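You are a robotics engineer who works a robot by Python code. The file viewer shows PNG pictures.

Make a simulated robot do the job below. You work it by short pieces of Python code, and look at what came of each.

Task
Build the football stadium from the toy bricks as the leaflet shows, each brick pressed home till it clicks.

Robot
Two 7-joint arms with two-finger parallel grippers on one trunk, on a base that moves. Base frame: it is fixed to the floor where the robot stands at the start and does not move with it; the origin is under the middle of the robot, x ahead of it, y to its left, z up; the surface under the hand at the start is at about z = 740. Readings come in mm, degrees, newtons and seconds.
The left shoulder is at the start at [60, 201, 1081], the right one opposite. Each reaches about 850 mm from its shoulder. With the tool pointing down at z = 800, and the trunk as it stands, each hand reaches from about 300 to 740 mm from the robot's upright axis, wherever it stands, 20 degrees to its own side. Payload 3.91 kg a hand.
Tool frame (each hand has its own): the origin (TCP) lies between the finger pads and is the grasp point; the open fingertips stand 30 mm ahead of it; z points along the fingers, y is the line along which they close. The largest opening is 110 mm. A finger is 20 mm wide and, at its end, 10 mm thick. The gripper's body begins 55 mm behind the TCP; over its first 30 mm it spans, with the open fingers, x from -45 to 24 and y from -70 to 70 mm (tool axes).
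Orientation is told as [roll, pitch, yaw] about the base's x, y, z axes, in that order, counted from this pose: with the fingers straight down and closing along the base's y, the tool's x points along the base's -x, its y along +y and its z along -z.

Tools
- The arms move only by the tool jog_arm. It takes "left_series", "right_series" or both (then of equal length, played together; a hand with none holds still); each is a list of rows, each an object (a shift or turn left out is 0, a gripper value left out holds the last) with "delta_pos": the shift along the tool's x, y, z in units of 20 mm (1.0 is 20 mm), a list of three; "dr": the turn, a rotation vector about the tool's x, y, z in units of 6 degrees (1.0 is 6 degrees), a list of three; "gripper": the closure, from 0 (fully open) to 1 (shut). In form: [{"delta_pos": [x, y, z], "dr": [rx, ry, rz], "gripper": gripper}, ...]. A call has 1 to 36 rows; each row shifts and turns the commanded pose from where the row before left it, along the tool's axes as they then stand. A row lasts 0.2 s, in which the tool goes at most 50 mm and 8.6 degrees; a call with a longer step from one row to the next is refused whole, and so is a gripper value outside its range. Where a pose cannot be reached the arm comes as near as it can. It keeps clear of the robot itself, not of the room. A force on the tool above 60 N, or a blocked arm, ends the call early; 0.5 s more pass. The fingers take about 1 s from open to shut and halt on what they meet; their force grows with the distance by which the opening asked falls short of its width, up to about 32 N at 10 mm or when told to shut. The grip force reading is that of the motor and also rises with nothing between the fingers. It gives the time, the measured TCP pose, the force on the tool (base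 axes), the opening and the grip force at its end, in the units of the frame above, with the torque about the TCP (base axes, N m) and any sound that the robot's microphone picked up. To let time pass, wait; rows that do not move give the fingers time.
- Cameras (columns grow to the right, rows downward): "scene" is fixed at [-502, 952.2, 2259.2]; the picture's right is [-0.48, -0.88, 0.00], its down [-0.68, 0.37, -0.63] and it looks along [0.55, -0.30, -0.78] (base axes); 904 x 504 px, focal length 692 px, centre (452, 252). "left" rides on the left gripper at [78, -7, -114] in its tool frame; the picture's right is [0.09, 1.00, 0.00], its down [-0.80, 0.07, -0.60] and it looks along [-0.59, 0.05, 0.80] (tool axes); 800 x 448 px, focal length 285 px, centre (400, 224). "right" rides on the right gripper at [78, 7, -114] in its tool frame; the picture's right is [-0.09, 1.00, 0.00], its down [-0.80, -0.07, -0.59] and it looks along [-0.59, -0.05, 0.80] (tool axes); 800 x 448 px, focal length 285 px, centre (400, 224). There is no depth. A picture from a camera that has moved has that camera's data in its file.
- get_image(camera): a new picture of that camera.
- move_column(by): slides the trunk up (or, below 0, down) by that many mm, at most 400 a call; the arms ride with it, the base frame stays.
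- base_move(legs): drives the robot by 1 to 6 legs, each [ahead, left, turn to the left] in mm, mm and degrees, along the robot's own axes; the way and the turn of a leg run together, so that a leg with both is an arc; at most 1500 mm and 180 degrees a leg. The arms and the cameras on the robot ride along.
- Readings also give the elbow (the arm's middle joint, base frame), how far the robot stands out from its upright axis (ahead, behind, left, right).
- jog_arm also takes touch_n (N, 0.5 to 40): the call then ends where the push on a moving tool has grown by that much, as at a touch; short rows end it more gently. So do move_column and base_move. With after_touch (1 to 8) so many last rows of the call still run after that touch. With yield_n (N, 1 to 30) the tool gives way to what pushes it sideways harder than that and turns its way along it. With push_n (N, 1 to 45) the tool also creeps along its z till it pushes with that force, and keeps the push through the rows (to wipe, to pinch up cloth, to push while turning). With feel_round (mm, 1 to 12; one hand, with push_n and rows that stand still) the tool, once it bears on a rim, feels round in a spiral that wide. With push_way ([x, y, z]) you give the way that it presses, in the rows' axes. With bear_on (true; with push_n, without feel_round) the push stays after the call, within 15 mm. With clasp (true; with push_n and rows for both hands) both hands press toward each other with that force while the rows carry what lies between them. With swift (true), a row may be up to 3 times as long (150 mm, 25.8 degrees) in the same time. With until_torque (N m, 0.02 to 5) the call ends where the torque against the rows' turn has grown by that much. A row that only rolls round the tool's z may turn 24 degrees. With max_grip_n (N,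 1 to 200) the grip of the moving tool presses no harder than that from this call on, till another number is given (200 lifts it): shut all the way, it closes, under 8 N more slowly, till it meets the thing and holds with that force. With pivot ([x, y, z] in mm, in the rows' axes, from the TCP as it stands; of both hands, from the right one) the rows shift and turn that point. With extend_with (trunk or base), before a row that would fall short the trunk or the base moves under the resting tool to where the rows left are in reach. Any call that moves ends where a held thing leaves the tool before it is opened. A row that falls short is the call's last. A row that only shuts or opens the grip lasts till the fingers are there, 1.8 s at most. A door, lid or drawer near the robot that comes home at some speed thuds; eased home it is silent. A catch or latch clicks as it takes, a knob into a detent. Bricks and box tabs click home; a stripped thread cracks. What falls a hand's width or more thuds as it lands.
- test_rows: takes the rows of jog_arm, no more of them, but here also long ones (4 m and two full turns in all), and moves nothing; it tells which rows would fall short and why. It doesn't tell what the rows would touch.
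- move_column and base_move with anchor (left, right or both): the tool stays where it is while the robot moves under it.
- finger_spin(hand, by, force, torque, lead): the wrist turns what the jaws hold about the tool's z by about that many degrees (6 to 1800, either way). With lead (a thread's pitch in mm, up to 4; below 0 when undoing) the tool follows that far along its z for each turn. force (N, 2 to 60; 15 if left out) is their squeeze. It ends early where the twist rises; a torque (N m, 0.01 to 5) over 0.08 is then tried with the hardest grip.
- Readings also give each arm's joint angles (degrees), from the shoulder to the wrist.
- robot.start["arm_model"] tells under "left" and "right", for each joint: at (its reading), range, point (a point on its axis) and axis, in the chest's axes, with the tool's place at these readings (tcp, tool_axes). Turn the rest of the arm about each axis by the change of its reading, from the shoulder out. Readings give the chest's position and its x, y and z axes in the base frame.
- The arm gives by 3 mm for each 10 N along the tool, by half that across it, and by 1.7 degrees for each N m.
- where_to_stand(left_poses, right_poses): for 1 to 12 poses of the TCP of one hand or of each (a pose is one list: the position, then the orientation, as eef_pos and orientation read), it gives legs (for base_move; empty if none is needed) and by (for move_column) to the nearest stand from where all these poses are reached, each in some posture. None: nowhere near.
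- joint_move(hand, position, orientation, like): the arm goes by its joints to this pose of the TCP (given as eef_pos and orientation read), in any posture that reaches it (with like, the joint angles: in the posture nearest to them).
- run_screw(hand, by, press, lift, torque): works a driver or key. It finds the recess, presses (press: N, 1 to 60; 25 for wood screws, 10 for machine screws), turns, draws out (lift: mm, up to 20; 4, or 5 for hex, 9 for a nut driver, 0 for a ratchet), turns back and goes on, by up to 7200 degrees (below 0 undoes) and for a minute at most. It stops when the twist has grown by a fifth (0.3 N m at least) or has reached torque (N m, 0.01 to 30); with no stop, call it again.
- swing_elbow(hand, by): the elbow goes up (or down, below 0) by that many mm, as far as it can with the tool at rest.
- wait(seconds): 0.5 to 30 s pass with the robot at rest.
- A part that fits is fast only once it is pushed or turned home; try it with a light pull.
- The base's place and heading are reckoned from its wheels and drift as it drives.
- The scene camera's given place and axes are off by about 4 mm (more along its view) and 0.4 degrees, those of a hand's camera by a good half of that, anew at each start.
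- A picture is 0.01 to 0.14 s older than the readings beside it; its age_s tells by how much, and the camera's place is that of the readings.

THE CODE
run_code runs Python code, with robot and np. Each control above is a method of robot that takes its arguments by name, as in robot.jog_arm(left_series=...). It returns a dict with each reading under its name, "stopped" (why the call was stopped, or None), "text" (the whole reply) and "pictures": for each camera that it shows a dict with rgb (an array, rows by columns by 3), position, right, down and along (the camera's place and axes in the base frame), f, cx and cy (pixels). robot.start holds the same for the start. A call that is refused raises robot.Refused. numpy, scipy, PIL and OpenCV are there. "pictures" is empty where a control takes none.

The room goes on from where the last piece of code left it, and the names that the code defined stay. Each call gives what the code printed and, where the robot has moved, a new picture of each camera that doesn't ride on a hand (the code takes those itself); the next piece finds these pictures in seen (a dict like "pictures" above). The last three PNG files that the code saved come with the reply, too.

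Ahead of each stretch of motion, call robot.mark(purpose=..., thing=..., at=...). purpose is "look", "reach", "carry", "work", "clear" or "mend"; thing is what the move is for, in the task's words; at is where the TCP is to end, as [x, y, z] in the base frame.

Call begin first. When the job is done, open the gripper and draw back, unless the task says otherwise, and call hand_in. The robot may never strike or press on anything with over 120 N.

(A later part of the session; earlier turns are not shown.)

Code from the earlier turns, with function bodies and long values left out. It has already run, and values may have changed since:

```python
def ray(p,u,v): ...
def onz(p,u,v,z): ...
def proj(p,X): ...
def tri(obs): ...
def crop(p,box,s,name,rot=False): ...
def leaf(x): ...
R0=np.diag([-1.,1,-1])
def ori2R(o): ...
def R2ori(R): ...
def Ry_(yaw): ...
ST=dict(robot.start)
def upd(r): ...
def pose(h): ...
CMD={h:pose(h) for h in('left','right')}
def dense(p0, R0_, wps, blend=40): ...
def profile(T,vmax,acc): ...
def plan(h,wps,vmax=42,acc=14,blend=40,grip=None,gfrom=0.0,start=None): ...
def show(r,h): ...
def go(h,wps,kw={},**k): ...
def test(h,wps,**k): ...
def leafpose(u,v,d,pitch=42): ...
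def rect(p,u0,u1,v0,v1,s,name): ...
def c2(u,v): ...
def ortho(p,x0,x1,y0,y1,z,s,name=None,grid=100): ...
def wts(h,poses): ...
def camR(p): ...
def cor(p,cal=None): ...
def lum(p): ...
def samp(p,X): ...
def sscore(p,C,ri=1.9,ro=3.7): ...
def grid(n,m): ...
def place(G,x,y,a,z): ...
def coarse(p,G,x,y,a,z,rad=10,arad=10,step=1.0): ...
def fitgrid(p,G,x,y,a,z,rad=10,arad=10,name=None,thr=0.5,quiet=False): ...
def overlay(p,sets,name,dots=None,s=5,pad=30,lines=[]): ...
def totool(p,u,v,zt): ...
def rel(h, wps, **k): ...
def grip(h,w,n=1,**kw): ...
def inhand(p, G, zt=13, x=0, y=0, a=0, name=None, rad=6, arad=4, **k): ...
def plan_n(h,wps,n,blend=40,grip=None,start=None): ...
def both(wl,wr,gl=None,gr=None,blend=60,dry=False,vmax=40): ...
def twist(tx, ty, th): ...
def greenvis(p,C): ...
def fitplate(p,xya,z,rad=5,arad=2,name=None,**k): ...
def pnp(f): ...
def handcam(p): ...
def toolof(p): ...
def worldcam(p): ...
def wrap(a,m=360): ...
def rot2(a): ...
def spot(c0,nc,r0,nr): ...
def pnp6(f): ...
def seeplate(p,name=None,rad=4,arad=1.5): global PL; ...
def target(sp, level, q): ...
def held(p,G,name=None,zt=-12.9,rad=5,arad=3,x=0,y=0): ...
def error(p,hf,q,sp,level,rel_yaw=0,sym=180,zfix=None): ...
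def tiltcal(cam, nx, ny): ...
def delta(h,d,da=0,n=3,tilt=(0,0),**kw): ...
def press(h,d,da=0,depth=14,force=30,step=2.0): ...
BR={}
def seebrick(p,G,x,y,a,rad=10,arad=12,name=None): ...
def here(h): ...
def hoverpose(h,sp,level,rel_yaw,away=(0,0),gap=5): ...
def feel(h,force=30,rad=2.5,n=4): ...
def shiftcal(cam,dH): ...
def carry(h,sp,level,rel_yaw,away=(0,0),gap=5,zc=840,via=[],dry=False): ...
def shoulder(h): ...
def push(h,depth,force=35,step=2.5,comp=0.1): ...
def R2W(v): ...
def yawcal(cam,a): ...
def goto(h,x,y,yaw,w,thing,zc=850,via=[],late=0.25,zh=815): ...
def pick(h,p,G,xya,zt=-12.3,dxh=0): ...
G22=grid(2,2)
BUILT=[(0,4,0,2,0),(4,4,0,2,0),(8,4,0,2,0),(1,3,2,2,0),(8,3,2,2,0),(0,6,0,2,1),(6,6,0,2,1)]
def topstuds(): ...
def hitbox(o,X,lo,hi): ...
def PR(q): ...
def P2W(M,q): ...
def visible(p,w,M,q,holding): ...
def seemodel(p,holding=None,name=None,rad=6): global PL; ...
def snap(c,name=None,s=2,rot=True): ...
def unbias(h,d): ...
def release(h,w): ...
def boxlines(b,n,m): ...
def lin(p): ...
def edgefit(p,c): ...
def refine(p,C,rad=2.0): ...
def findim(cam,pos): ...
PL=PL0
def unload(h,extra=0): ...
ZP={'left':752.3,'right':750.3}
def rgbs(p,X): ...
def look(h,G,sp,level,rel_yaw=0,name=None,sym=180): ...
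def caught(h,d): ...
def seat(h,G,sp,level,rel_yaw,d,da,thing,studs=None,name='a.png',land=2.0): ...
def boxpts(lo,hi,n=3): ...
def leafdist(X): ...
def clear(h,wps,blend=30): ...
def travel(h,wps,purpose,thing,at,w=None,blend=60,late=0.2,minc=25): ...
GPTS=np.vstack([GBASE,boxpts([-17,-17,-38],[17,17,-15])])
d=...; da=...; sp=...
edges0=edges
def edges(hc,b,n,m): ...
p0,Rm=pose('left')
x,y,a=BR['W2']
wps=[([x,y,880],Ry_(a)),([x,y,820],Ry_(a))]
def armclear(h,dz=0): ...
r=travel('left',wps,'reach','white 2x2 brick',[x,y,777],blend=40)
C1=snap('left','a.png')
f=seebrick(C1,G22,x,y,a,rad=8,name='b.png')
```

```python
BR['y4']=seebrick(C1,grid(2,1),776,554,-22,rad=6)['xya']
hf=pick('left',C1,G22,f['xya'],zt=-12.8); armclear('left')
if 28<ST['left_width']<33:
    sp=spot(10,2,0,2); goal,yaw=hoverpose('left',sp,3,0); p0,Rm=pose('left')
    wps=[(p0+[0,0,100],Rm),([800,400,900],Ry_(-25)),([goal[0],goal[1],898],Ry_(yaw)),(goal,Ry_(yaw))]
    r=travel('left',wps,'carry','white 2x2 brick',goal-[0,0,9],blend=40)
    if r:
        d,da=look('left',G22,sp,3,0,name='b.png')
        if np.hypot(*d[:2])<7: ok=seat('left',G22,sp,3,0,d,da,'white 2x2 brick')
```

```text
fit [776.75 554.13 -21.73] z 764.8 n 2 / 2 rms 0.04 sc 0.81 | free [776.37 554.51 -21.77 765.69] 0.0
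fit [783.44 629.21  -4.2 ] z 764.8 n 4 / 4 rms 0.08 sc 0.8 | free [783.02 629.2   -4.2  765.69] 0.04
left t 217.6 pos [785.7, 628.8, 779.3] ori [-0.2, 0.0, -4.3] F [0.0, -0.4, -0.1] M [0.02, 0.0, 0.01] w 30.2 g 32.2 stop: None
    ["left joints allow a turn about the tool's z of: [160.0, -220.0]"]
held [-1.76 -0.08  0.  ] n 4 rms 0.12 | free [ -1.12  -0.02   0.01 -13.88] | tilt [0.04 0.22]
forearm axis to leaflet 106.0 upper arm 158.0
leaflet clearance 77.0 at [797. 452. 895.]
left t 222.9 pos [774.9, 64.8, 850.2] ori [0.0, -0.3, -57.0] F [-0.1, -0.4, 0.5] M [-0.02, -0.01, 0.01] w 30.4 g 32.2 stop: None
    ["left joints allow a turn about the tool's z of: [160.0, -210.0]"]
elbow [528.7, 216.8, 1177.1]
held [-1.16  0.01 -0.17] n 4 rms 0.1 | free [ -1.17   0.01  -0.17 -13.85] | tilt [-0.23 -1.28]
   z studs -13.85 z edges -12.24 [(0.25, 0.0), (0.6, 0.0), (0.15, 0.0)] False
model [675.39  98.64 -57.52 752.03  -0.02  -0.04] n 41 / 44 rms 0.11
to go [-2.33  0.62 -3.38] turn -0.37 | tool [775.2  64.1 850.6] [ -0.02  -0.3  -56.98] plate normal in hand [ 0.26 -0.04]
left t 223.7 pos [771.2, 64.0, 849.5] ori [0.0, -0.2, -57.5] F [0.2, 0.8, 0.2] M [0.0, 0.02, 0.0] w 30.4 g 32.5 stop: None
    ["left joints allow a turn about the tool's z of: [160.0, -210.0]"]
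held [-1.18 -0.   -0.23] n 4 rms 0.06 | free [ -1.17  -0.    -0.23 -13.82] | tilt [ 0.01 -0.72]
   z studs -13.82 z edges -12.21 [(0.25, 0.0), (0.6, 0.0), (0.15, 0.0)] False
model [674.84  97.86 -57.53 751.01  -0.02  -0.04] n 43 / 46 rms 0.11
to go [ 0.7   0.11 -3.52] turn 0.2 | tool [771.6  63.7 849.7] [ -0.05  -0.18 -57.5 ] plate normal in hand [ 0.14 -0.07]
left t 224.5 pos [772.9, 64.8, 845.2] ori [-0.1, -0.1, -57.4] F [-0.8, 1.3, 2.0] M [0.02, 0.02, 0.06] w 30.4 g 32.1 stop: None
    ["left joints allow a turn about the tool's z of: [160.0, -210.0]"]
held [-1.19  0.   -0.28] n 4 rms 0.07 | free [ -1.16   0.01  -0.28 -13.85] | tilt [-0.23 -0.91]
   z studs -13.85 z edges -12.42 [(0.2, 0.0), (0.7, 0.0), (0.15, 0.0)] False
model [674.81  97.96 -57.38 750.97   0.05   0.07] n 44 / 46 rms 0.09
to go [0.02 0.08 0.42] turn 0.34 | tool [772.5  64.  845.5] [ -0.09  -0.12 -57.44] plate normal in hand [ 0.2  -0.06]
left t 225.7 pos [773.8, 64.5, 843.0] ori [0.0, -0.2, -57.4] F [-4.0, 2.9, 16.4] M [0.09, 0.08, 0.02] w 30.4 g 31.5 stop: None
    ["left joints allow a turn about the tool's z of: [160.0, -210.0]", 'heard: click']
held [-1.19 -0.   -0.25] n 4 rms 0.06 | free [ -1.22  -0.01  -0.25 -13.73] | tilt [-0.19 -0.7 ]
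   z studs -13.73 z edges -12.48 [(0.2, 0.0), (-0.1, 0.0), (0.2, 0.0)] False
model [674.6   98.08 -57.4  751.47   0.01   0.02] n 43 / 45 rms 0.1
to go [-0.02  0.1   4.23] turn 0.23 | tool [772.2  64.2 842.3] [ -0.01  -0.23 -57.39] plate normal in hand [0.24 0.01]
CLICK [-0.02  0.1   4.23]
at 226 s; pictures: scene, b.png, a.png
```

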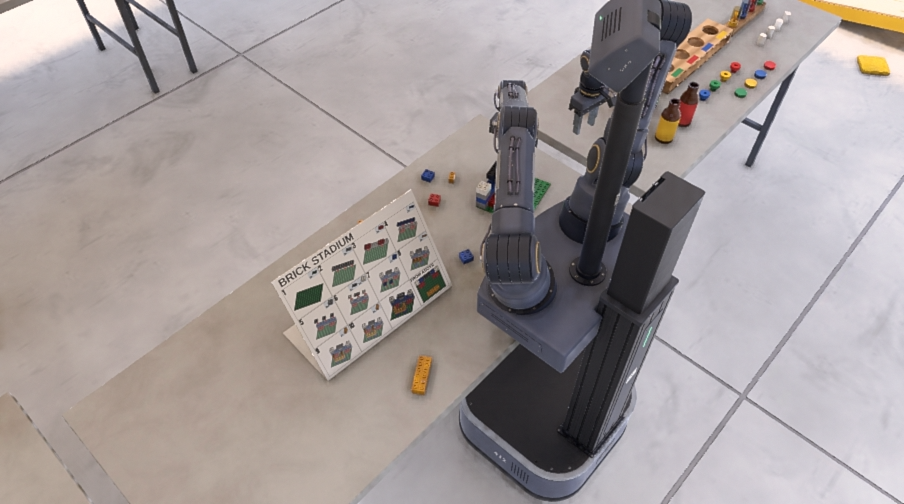

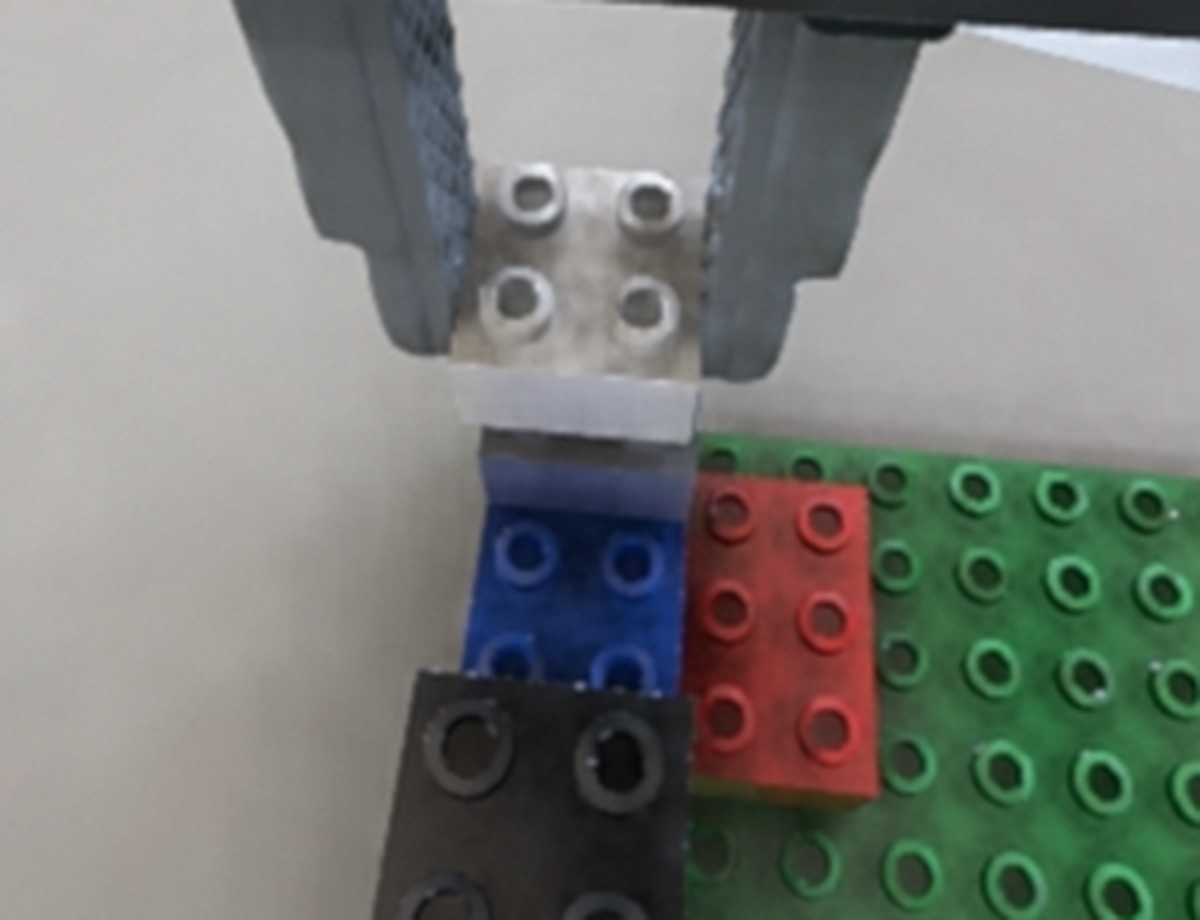

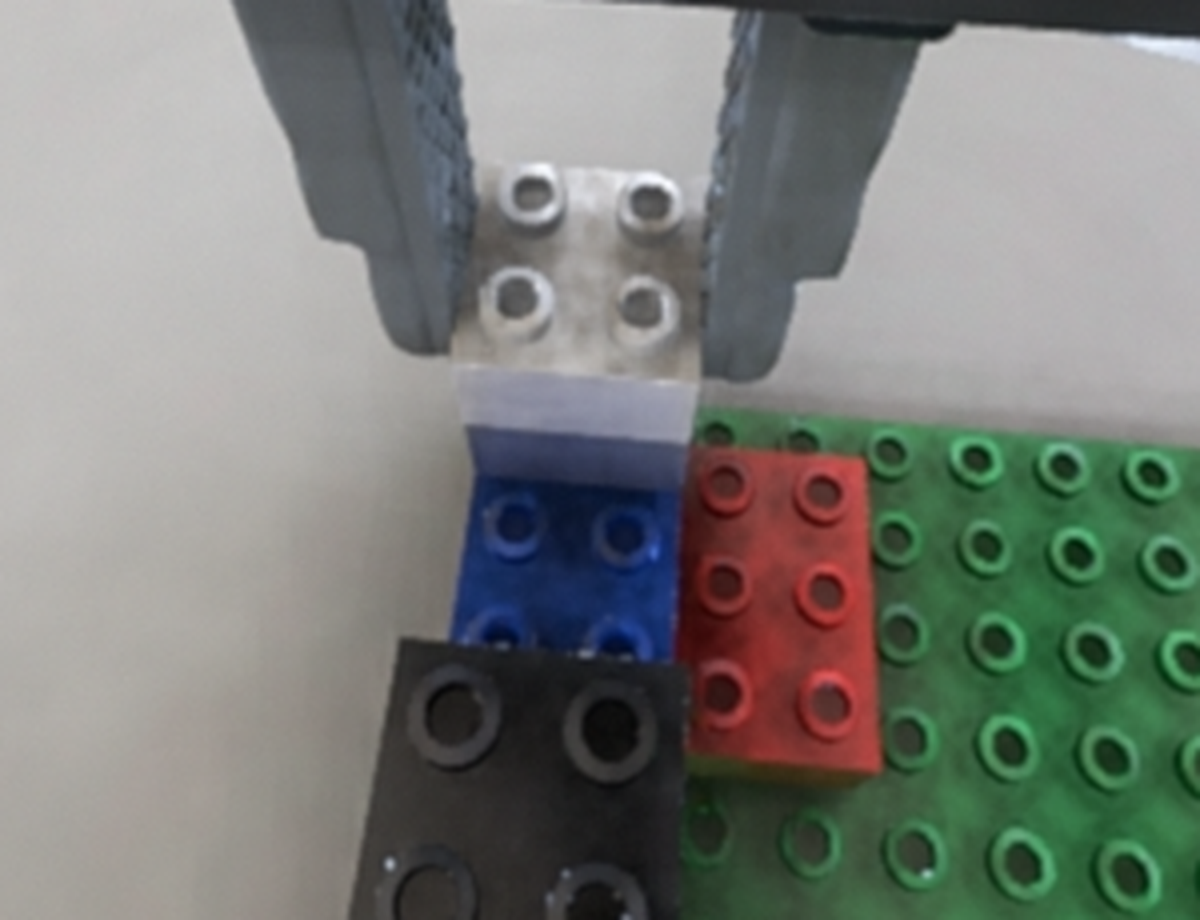

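```python
BUILT.append((10,2,0,2,3))
robot.mark(purpose='clear',thing='white 2x2 brick',at=[772.,64.,895.])
r=release('left',52); p0,Rm=pose('left')
x,y,a=BR['b2']; a-=90
wps=[(p0+[0,0,55],Rm),([x,y,875],Ry_(a)),([x,y,815],Ry_(a))]
CMD['left']=pose('left'); test('left',wps+[([x,y,775],Ry_(a))])
r=travel('left',wps,'reach','blue 2x2 brick',[x,y,777],blend=35)
if r: C1=snap('left','a.png'); f=seebrick(C1,G22,x,y,a,rad=7,name='b.png')
```

```text
left t 226.5 pos [774.3, 63.7, 841.5] ori [-0.1, 0.0, -57.4] F [-0.1, 1.4, 0.0] M [-0.01, 0.01, -0.04] w 52.2 g 0.1 stop: None
    ["left joints allow a turn about the tool's z of: [160.0, -210.0]"]
13 every row is in reach
leaflet clearance 197.0 at [867. 285. 861.]
left t 229.4 pos [867.6, 289.2, 815.8] ori [0.2, -0.1, -54.9] F [0.1, 0.4, 0.0] M [0.0, 0.03, -0.02] w 52.2 g 0.0 stop: None
    ["left joints allow a turn about the tool's z of: [130.0, -230.0]"]
elbow [582.6, 339.3, 1149.3]
fit [867.21 288.95 -54.75] z 764.8 n 4 / 4 rms 0.06 sc 0.75 | free [867.39 288.75 -54.75 764.22] 0.05
at 229 s; pictures: scene, a.png, b.png
```

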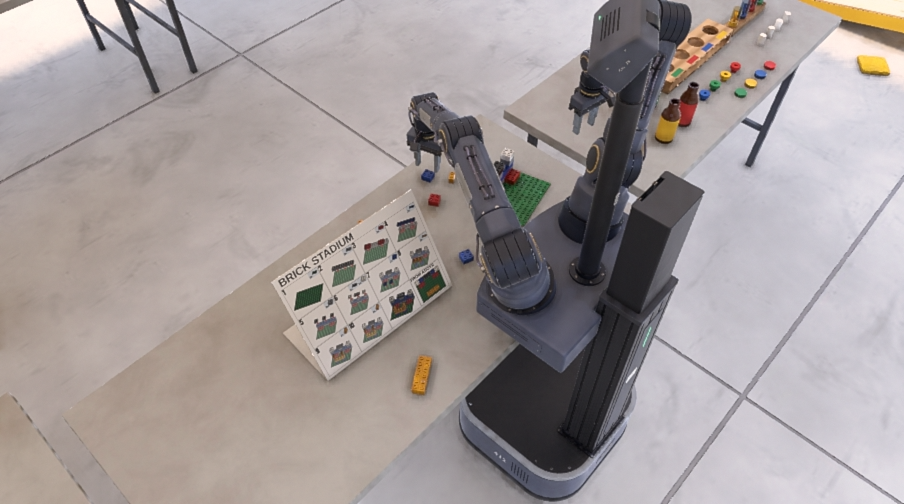

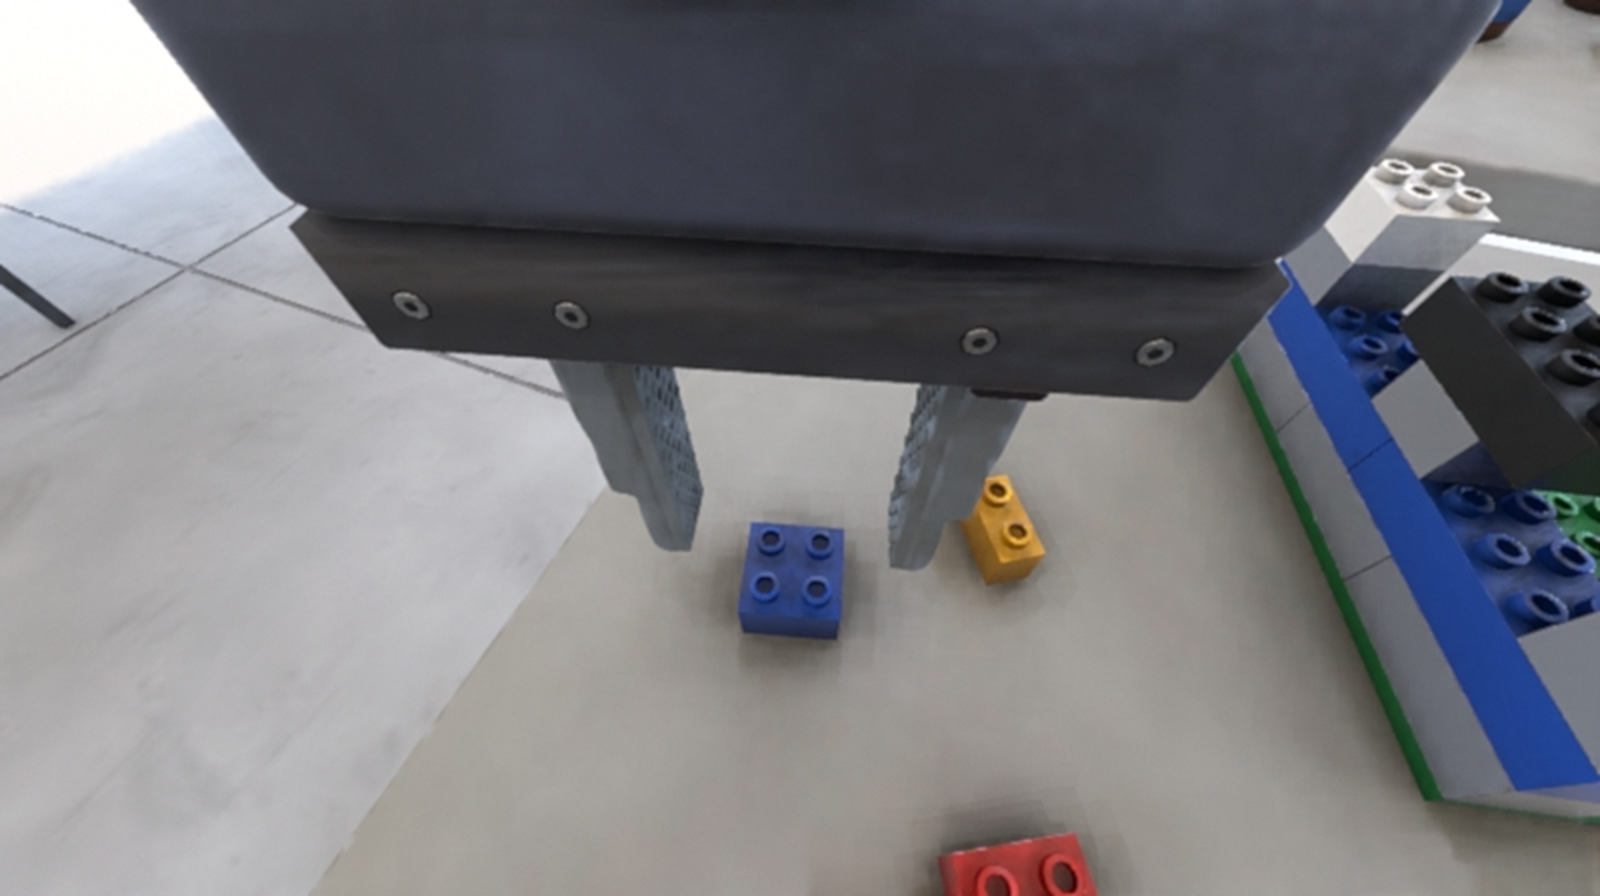

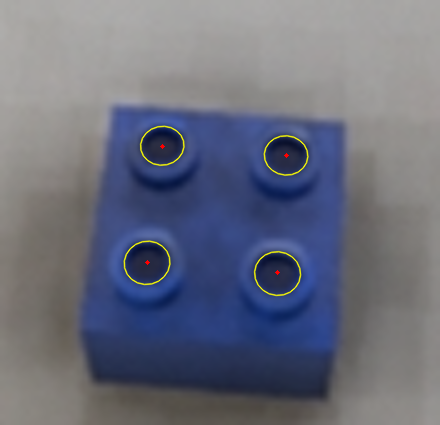

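```python
def modelclear(h,wps,blend,w=32):
    pts=np.vstack([boxpts([-11,s*w/2,-30],[11,s*(w/2+11),-12]) for s in(1,-1)]+[boxpts([-12,s*w/2,-12],[12,s*(w/2+24),55],4) for s in(1,-1)]+[boxpts([-28,-75,55],[48,75,60],7),GPTS[-27:]])
    f,s=dense(*pose(h),wps,blend); best=(999,)
    for t in np.linspace(35,s[-1]-22,70):
        q,Q=f(t); X=q+pts@(Q@R0).T; M=np.c_[(X[:,:2]-PL[:2])@rot2(PL[2]),X[:,2]-ZP[h]]
        for c0,nc,r0,nr,l in BUILT:
            lo=np.array([(c0-6)*16,(5-r0-nr)*16,19.2*l-4.5]); hi=np.array([(c0+nc-6)*16,(5-r0)*16,19.2*(l+1)])
            dd=np.linalg.norm(np.maximum(0,np.maximum(lo-M,M-hi)),axis=1).min()
            if dd<best[0]: best=(dd,q,(c0,nc,r0,nr,l))
    print('model clearance',round(best[0]),best[1].round(0),best[2]); return best[0]
hf=pick('left',C1,G22,f['xya'],zt=-12.8)
if 28<ST['left_width']<33:
    sp=spot(7,2,7,2); goal,yaw=hoverpose('left',sp,0,0); p0,Rm=pose('left')
    wps=[(p0+[-15,-12,120],Rm),([goal[0],goal[1],900],Ry_(yaw)),(goal,Ry_(yaw))]
    if modelclear('left',wps,50)>15:
        r=travel('left',wps,'carry','blue 2x2 brick',goal-[0,0,9],blend=50)
        if r: d,da=look('left',G22,sp,0,0,name='b.png'); snap('left','a.png')
```

```text
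fit [867.21 288.95 -54.75] z 764.8 n 4 / 4 rms 0.06 sc 0.75 | free [867.39 288.75 -54.75 764.22] 0.05
left t 231.7 pos [866.1, 289.9, 779.8] ori [0.1, 0.2, -54.9] F [0.4, -0.3, 2.5] M [0.01, -0.07, -0.02] w 30.0 g 31.9 stop: None
    ["left joints allow a turn about the tool's z of: [130.0, -230.0]"]
held [-0.85 -0.06 -0.1 ] n 4 rms 0.24 | free [  0.43   0.07  -0.06 -14.96] | tilt [0.11 0.28]
model clearance 33 [746. 156. 900.] (4, 4, 0, 2, 3)
leaflet clearance 186.0 at [834. 258. 896.]
left t 235.4 pos [651.2, 42.9, 795.7] ori [-0.2, 0.0, -57.3] F [-0.3, 0.3, -0.7] M [-0.01, 0.04, 0.05] w 30.0 g 32.1 stop: None
    ["left joints allow a turn about the tool's z of: [190.0, -150.0]"]
elbow [477.7, 181.8, 1223.3]
held [0.49 0.06 0.03] n 4 rms 0.08 | free [  0.36   0.04   0.03 -14.74] | tilt [-0.39 -0.78]
   z studs -14.74 z edges -12.6 [(0.5, 0.0), (0.0, 0.0), (0.25, 0.0)] False
model [676.15  97.61 -57.51 752.39  -0.02  -0.15] n 45 / 47 rms 0.15
to go [ 1.28  2.71 -4.92] turn -0.3 | tool [651.5  42.5 795.7] [ -0.23  -0.05 -57.25] plate normal in hand [-0.04 -0.34]
at 235 s; pictures: scene, b.png, a.png
```

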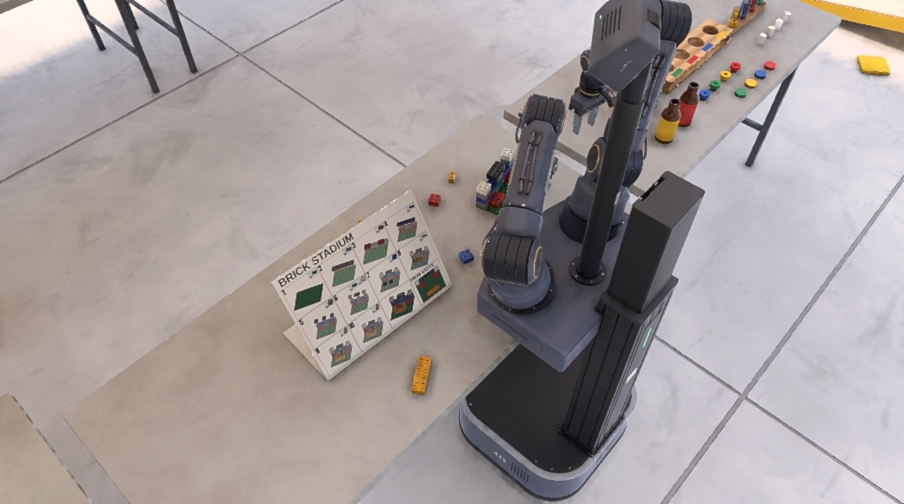

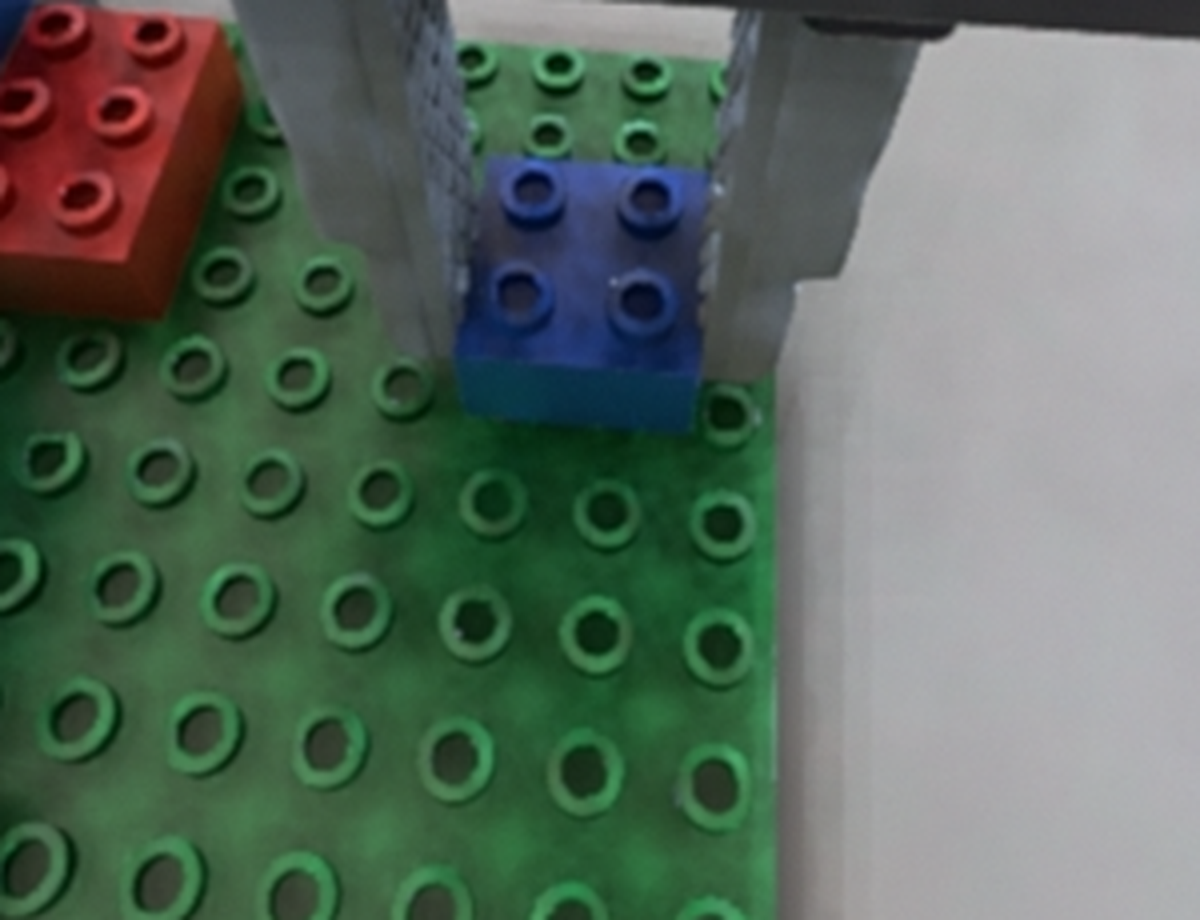

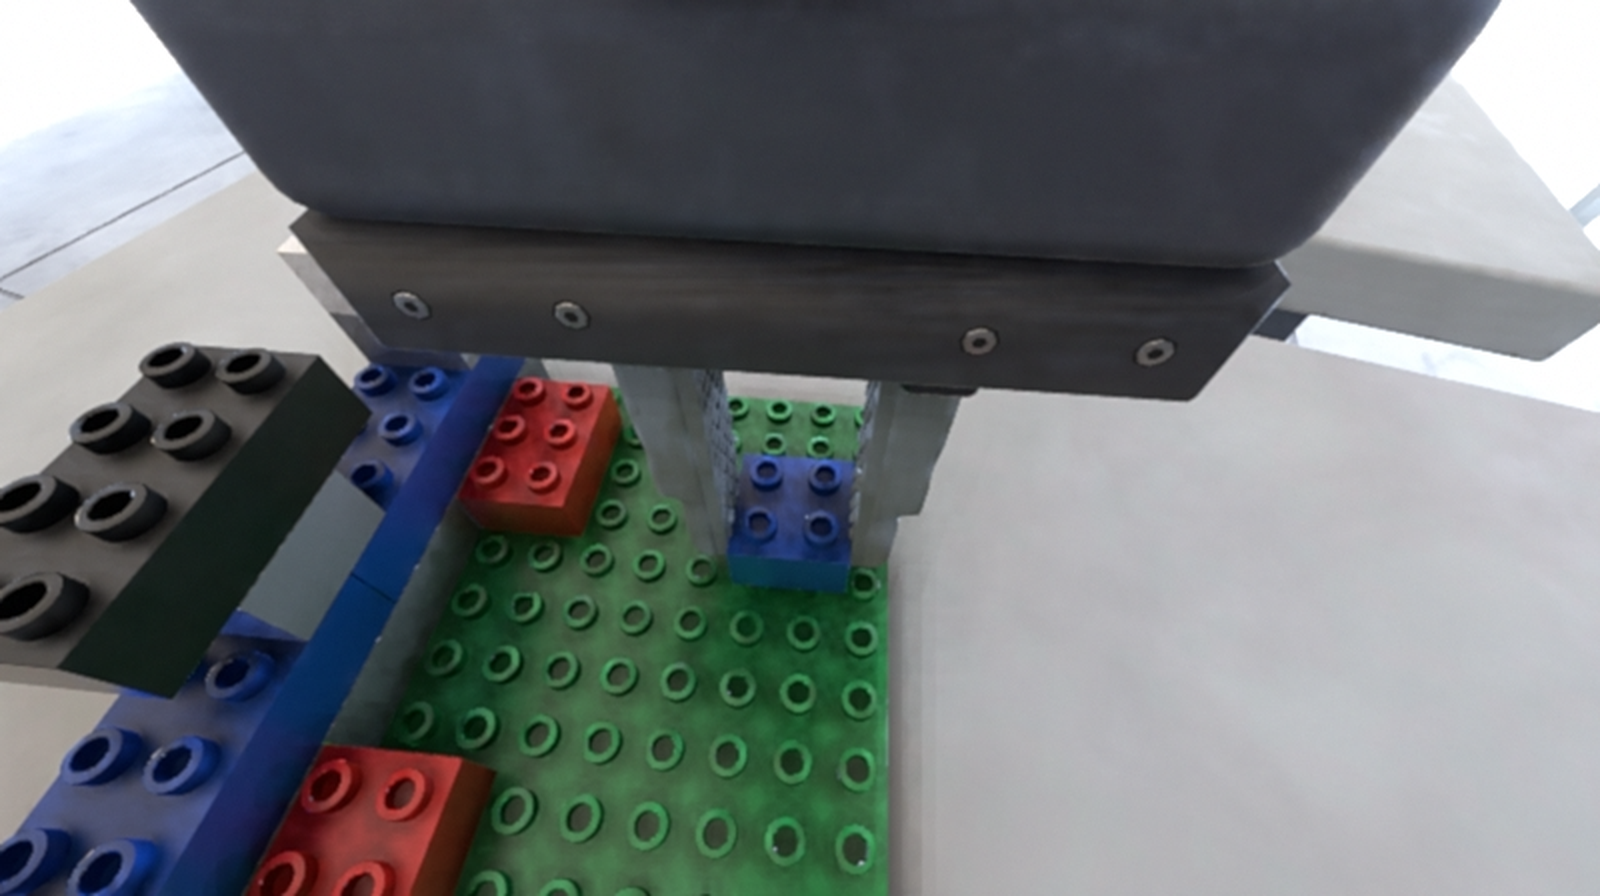

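```python
ok=seat('left',G22,sp,0,0,d,da,'blue 2x2 brick')
```

```text
left t 236.3 pos [654.5, 45.2, 793.0] ori [-0.2, 0.0, -57.3] F [0.1, 0.1, 0.3] M [0.04, 0.0, 0.02] w 30.0 g 32.4 stop: None
    ["left joints allow a turn about the tool's z of: [190.0, -150.0]"]
held [0.33 0.03 0.06] n 4 rms 0.07 | free [  0.25   0.03   0.06 -14.56] | tilt [-0.6  -0.71]
   z studs -14.56 z edges -13.31 [(0.3, 0.0), (0.05, 0.0), (0.3, 0.0)] False
model [676.16  98.42 -57.46 752.01   0.05  -0.07] n 43 / 43 rms 0.16
to go [-0.49  0.43 -2.48] turn -0.3 | tool [653.4  45.5 792.7] [ -0.27   0.01 -57.23] plate normal in hand [-0.   -0.36]
left t 237.0 pos [652.7, 47.2, 789.5] ori [-0.2, -0.1, -57.3] F [1.0, -0.1, 4.6] M [0.01, -0.02, 0.0] w 30.0 g 32.4 stop: None
    ["left joints allow a turn about the tool's z of: [190.0, -150.0]"]
held [0.29 0.03 0.05] n 4 rms 0.07 | free [  0.45   0.04   0.04 -14.88] | tilt [-0.47 -0.69]
   z studs -14.88 z edges -13.1 [(0.35, 0.0), (0.0, 0.0), (0.2, 0.0)] False
model [675.33  98.47 -57.49 752.17  -0.01  -0.12] n 43 / 43 rms 0.18
to go [-1.24 -0.37  0.77] turn -0.32 | tool [653.2  46.5 789.7] [ -0.25  -0.09 -57.22] plate normal in hand [ 0.01 -0.35]
left t 237.7 pos [652.1, 46.1, 789.3] ori [-0.1, -0.1, -57.3] F [1.5, 1.1, 1.5] M [0.02, -0.03, -0.03] w 30.0 g 32.8 stop: None
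    ["left joints allow a turn about the tool's z of: [190.0, -150.0]"]
held [0.32 0.03 0.04] n 4 rms 0.07 | free [  0.31   0.03   0.04 -14.65] | tilt [-0.56 -0.73]
   z studs -14.65 z edges -12.33 [(0.55, 0.0), (0.05, 0.0), (0.25, 0.0)] False
model [675.11  97.37 -57.35 752.31   0.    -0.19] n 43 / 43 rms 0.19
to go [-0.04 -0.02  1.49] turn -0.17 | tool [651.8  44.9 789.1] [ -0.1   -0.13 -57.22] plate normal in hand [ 0.03 -0.26]
left t 238.8 pos [651.8, 46.1, 786.9] ori [0.1, -0.4, -57.2] F [1.0, 0.9, 11.9] M [0.05, -0.04, -0.01] w 30.0 g 31.8 stop: None
    ["left joints allow a turn about the tool's z of: [190.0, -140.0]", 'heard: click']
held [0.28 0.04 0.11] n 4 rms 0.08 | free [  0.39   0.05   0.11 -14.84] | tilt [-0.84 -0.63]
   z studs -14.84 z edges -13.23 [(0.5, 0.0), (0.05, 0.0), (0.4, 0.0)] False
model [675.38  97.41 -57.28 752.68   0.03  -0.17] n 43 / 43 rms 0.18
to go [-0.08 -0.01  4.66] turn -0.16 | tool [652.   45.  786.3] [  0.07  -0.42 -57.23] plate normal in hand [ 0.35 -0.1 ]
CLICK [-0.08 -0.01  4.66]
at 239 s; pictures: scene, a.png
```

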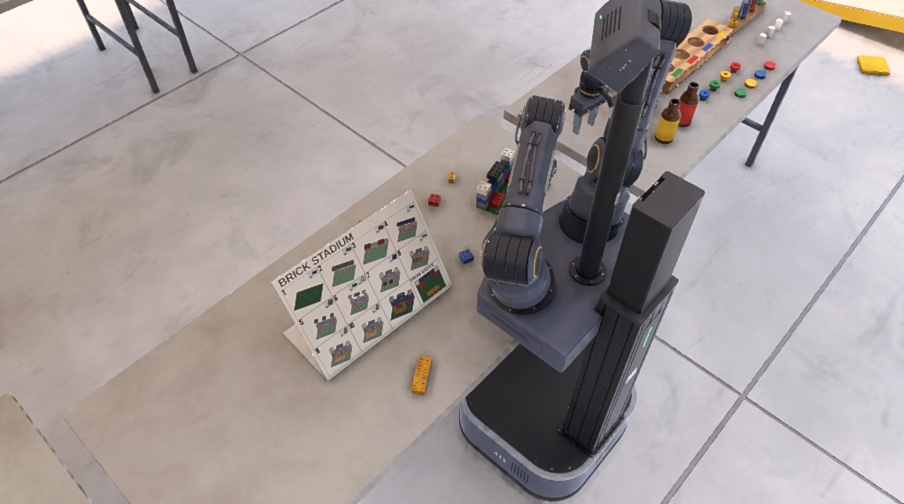

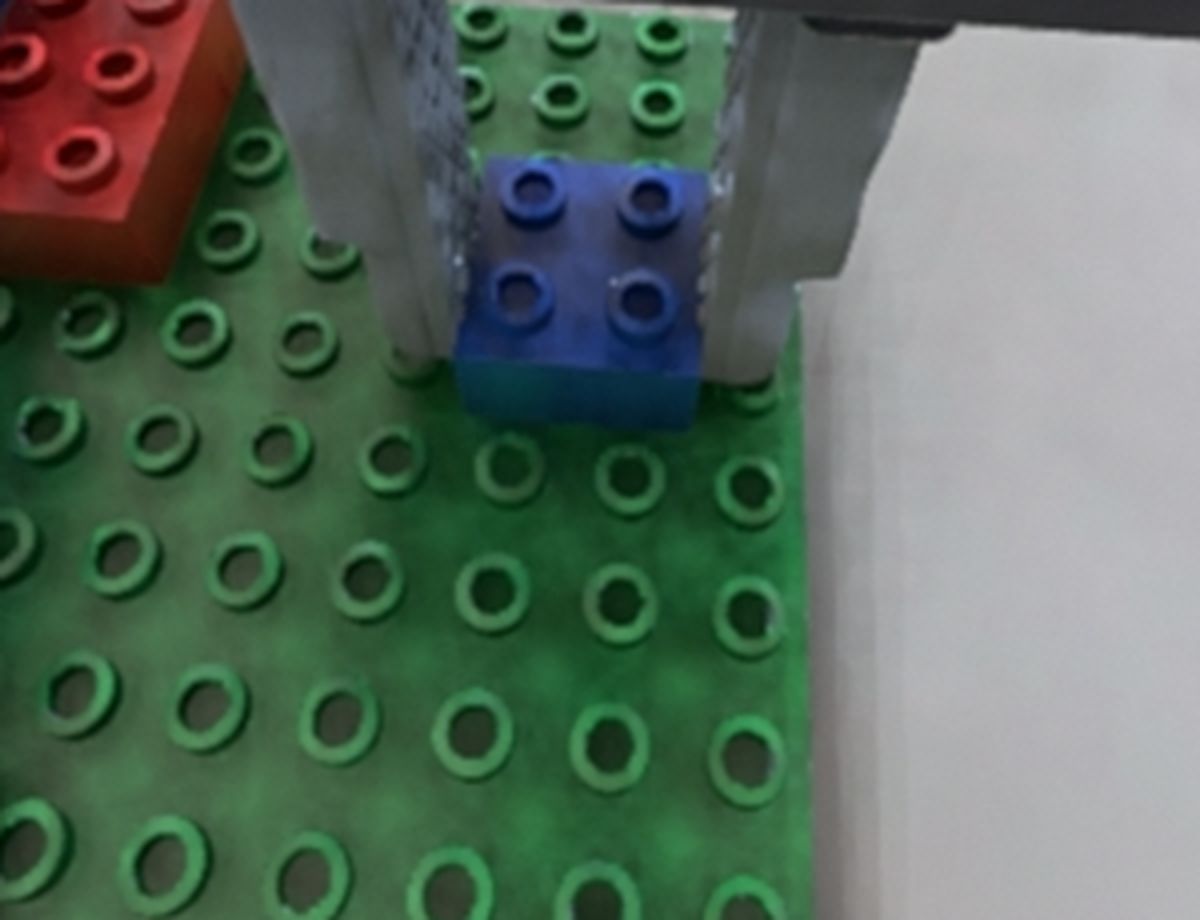

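```python
BUILT.append((7,2,7,2,0))
robot.mark(purpose='clear',thing='blue 2x2 brick',at=[652.,46.,850.])
r=release('left',52); p0,Rm=pose('left')
x,y,a0=BR['b1']
for a in (a0,a0+90):
    wps=[(p0+[0,0,65],Rm),([560,230,865],Ry_(a-15 if a>40 else a)),([x,y,855],Ry_(a)),([x,y,815],Ry_(a))]
    CMD['left']=pose('left'); test('left',wps+[([x,y,775],Ry_(a))]); clear('left',wps+[([x,y,775],Ry_(a))]); modelclear('left',wps,40,52)
```

```text
left t 239.6 pos [648.5, 47.3, 786.2] ori [0.0, -0.3, -57.3] F [0.2, 0.1, -0.4] M [0.0, 0.0, 0.0] w 52.5 g 0.0 stop: None
    ["left joints allow a turn about the tool's z of: [190.0, -150.0]"]
17 every row is in reach
leaflet clearance 9.0 at [533. 343. 775.]
model clearance 12 [648.  47. 821.] (7, 2, 7, 2, 0)
26 every row is in reach
leaflet clearance 36.0 at [533. 343. 775.]
model clearance 12 [648.  47. 821.] (7, 2, 7, 2, 0)
at 240 s; pictures: scene
```

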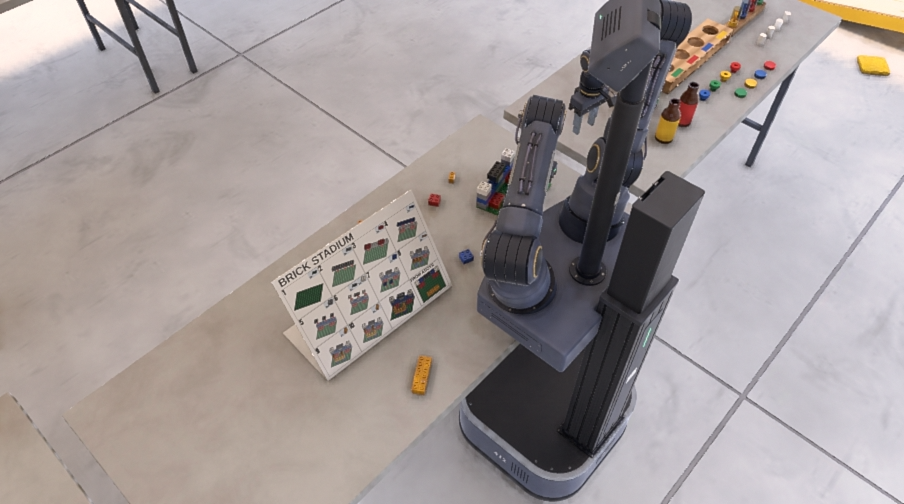

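```python
r=travel('left',wps,'reach','blue 2x2 brick',[x,y,777],blend=40)
if r: C1=snap('left','a.png'); f=seebrick(C1,G22,x,y,a,rad=7,name='b.png')
```

```text
leaflet clearance 44.0 at [533. 343. 815.]
left t 245.5 pos [534.7, 342.2, 813.4] ori [0.1, 0.1, 88.6] F [0.0, 0.1, 0.4] M [-0.01, 0.03, 0.02] w 52.5 g 0.1 stop: None
    ["left joints allow a turn about the tool's z of: [340.0, -140.0]"]
elbow [470.9, 281.5, 1317.8]
fit [535.37 341.5   88.38] z 764.8 n 4 / 4 rms 0.05 sc 0.78 | free [535.37 341.52  88.38 764.74] 0.05
at 245 s; pictures: scene, a.png, b.png
```

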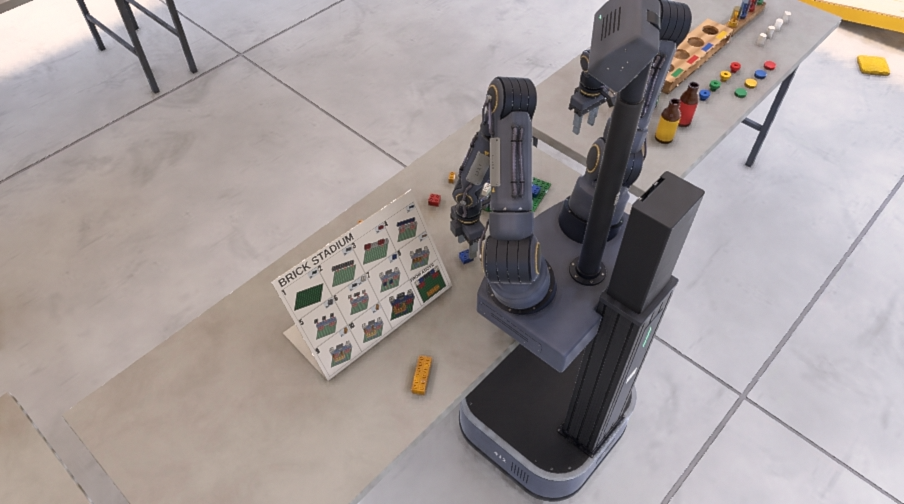

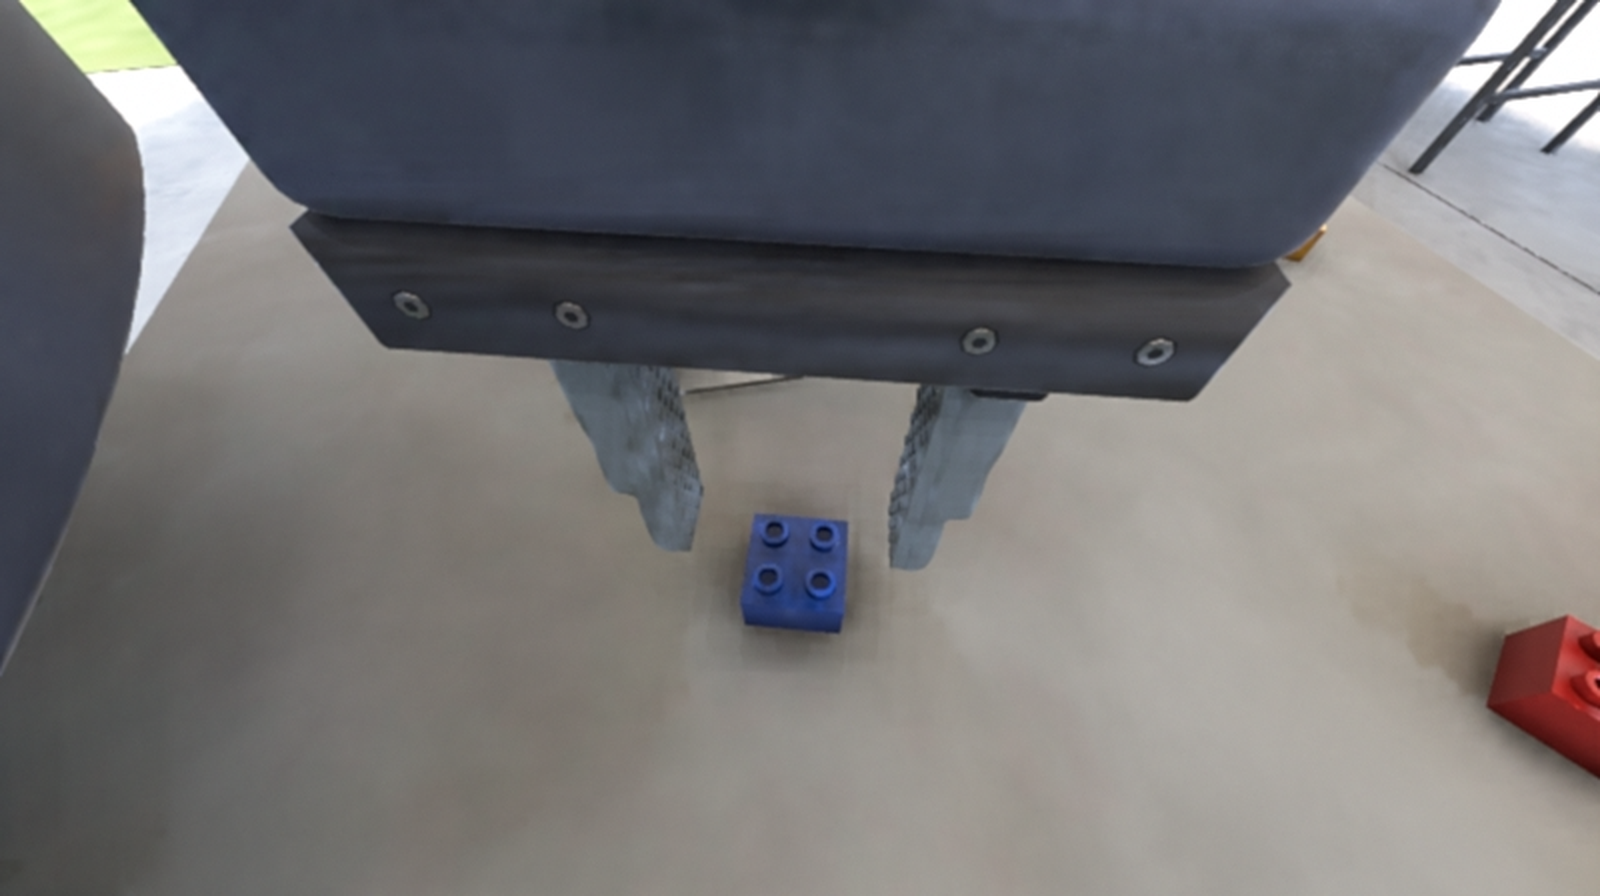

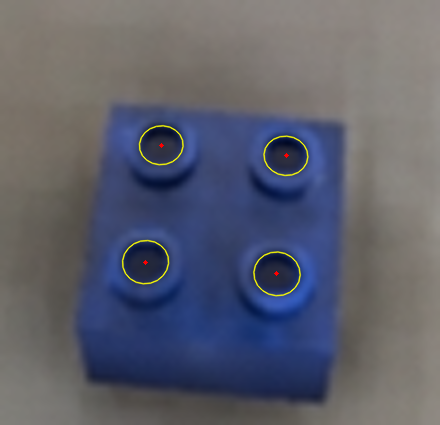

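```python
hf=pick('left',C1,G22,f['xya'],zt=-12.8)
if 28<ST['left_width']<33:
    sp=spot(3,2,7,2); goal,yaw=hoverpose('left',sp,0,90); p0,Rm=pose('left')
    wps=[(p0+[0,-5,70],Rm),([goal[0]-15,goal[1]+15,850],Ry_(yaw)),(goal+[0,0,25],Ry_(yaw)),(goal,Ry_(yaw))]
    if modelclear('left',wps,40)>10:
        r=travel('left',wps,'carry','blue 2x2 brick',goal-[0,0,9],blend=40)
        if r: d,da=look('left',G22,sp,0,90,name='b.png'); snap('left','a.png')
```

```text
fit [535.37 341.5   88.38] z 764.8 n 4 / 4 rms 0.05 sc 0.77 | free [535.37 341.52  88.38 764.74] 0.05
left t 247.9 pos [535.9, 340.6, 779.4] ori [0.3, -0.1, 88.8] F [-0.5, -0.4, 1.6] M [0.0, -0.02, 0.03] w 30.5 g 31.8 stop: None
    ["left joints allow a turn about the tool's z of: [340.0, -140.0]"]
held [-0.79 -0.12  0.63] n 4 rms 0.25 | free [  0.43   0.02   0.67 -14.88] | tilt [0.09 1.06]
model clearance 27 [617.  99. 818.] (7, 2, 7, 2, 0)
leaflet clearance 39.0 at [536. 341. 779.]
left t 251.3 pos [617.6, 97.9, 794.3] ori [-0.3, -0.4, 31.9] F [0.2, -0.2, -0.1] M [-0.02, -0.02, -0.01] w 30.5 g 32.1 stop: None
    ["left joints allow a turn about the tool's z of: [280.0, -90.0]"]
elbow [424.1, 149.4, 1242.6]
held [ 0.43 -0.03  0.63] n 4 rms 0.07 | free [  0.68  -0.01   0.63 -15.3 ] | tilt [ 0.58 -0.12]
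   z studs -15.3 z edges -13.87 [(0.3, 0.0), (1.05, 0.0), (0.25, 0.0)] False
model [672.5   95.14 -57.37 751.98  -0.06  -0.1 ] n 28 / 29 rms 0.11
to go [-3.47 -1.71 -4.34] turn 0.11 | tool [617.4  97.6 795.2] [-0.31 -0.41 31.9 ] plate normal in hand [ 0.35 -0.21]
at 251 s; pictures: scene, b.png, a.png
```

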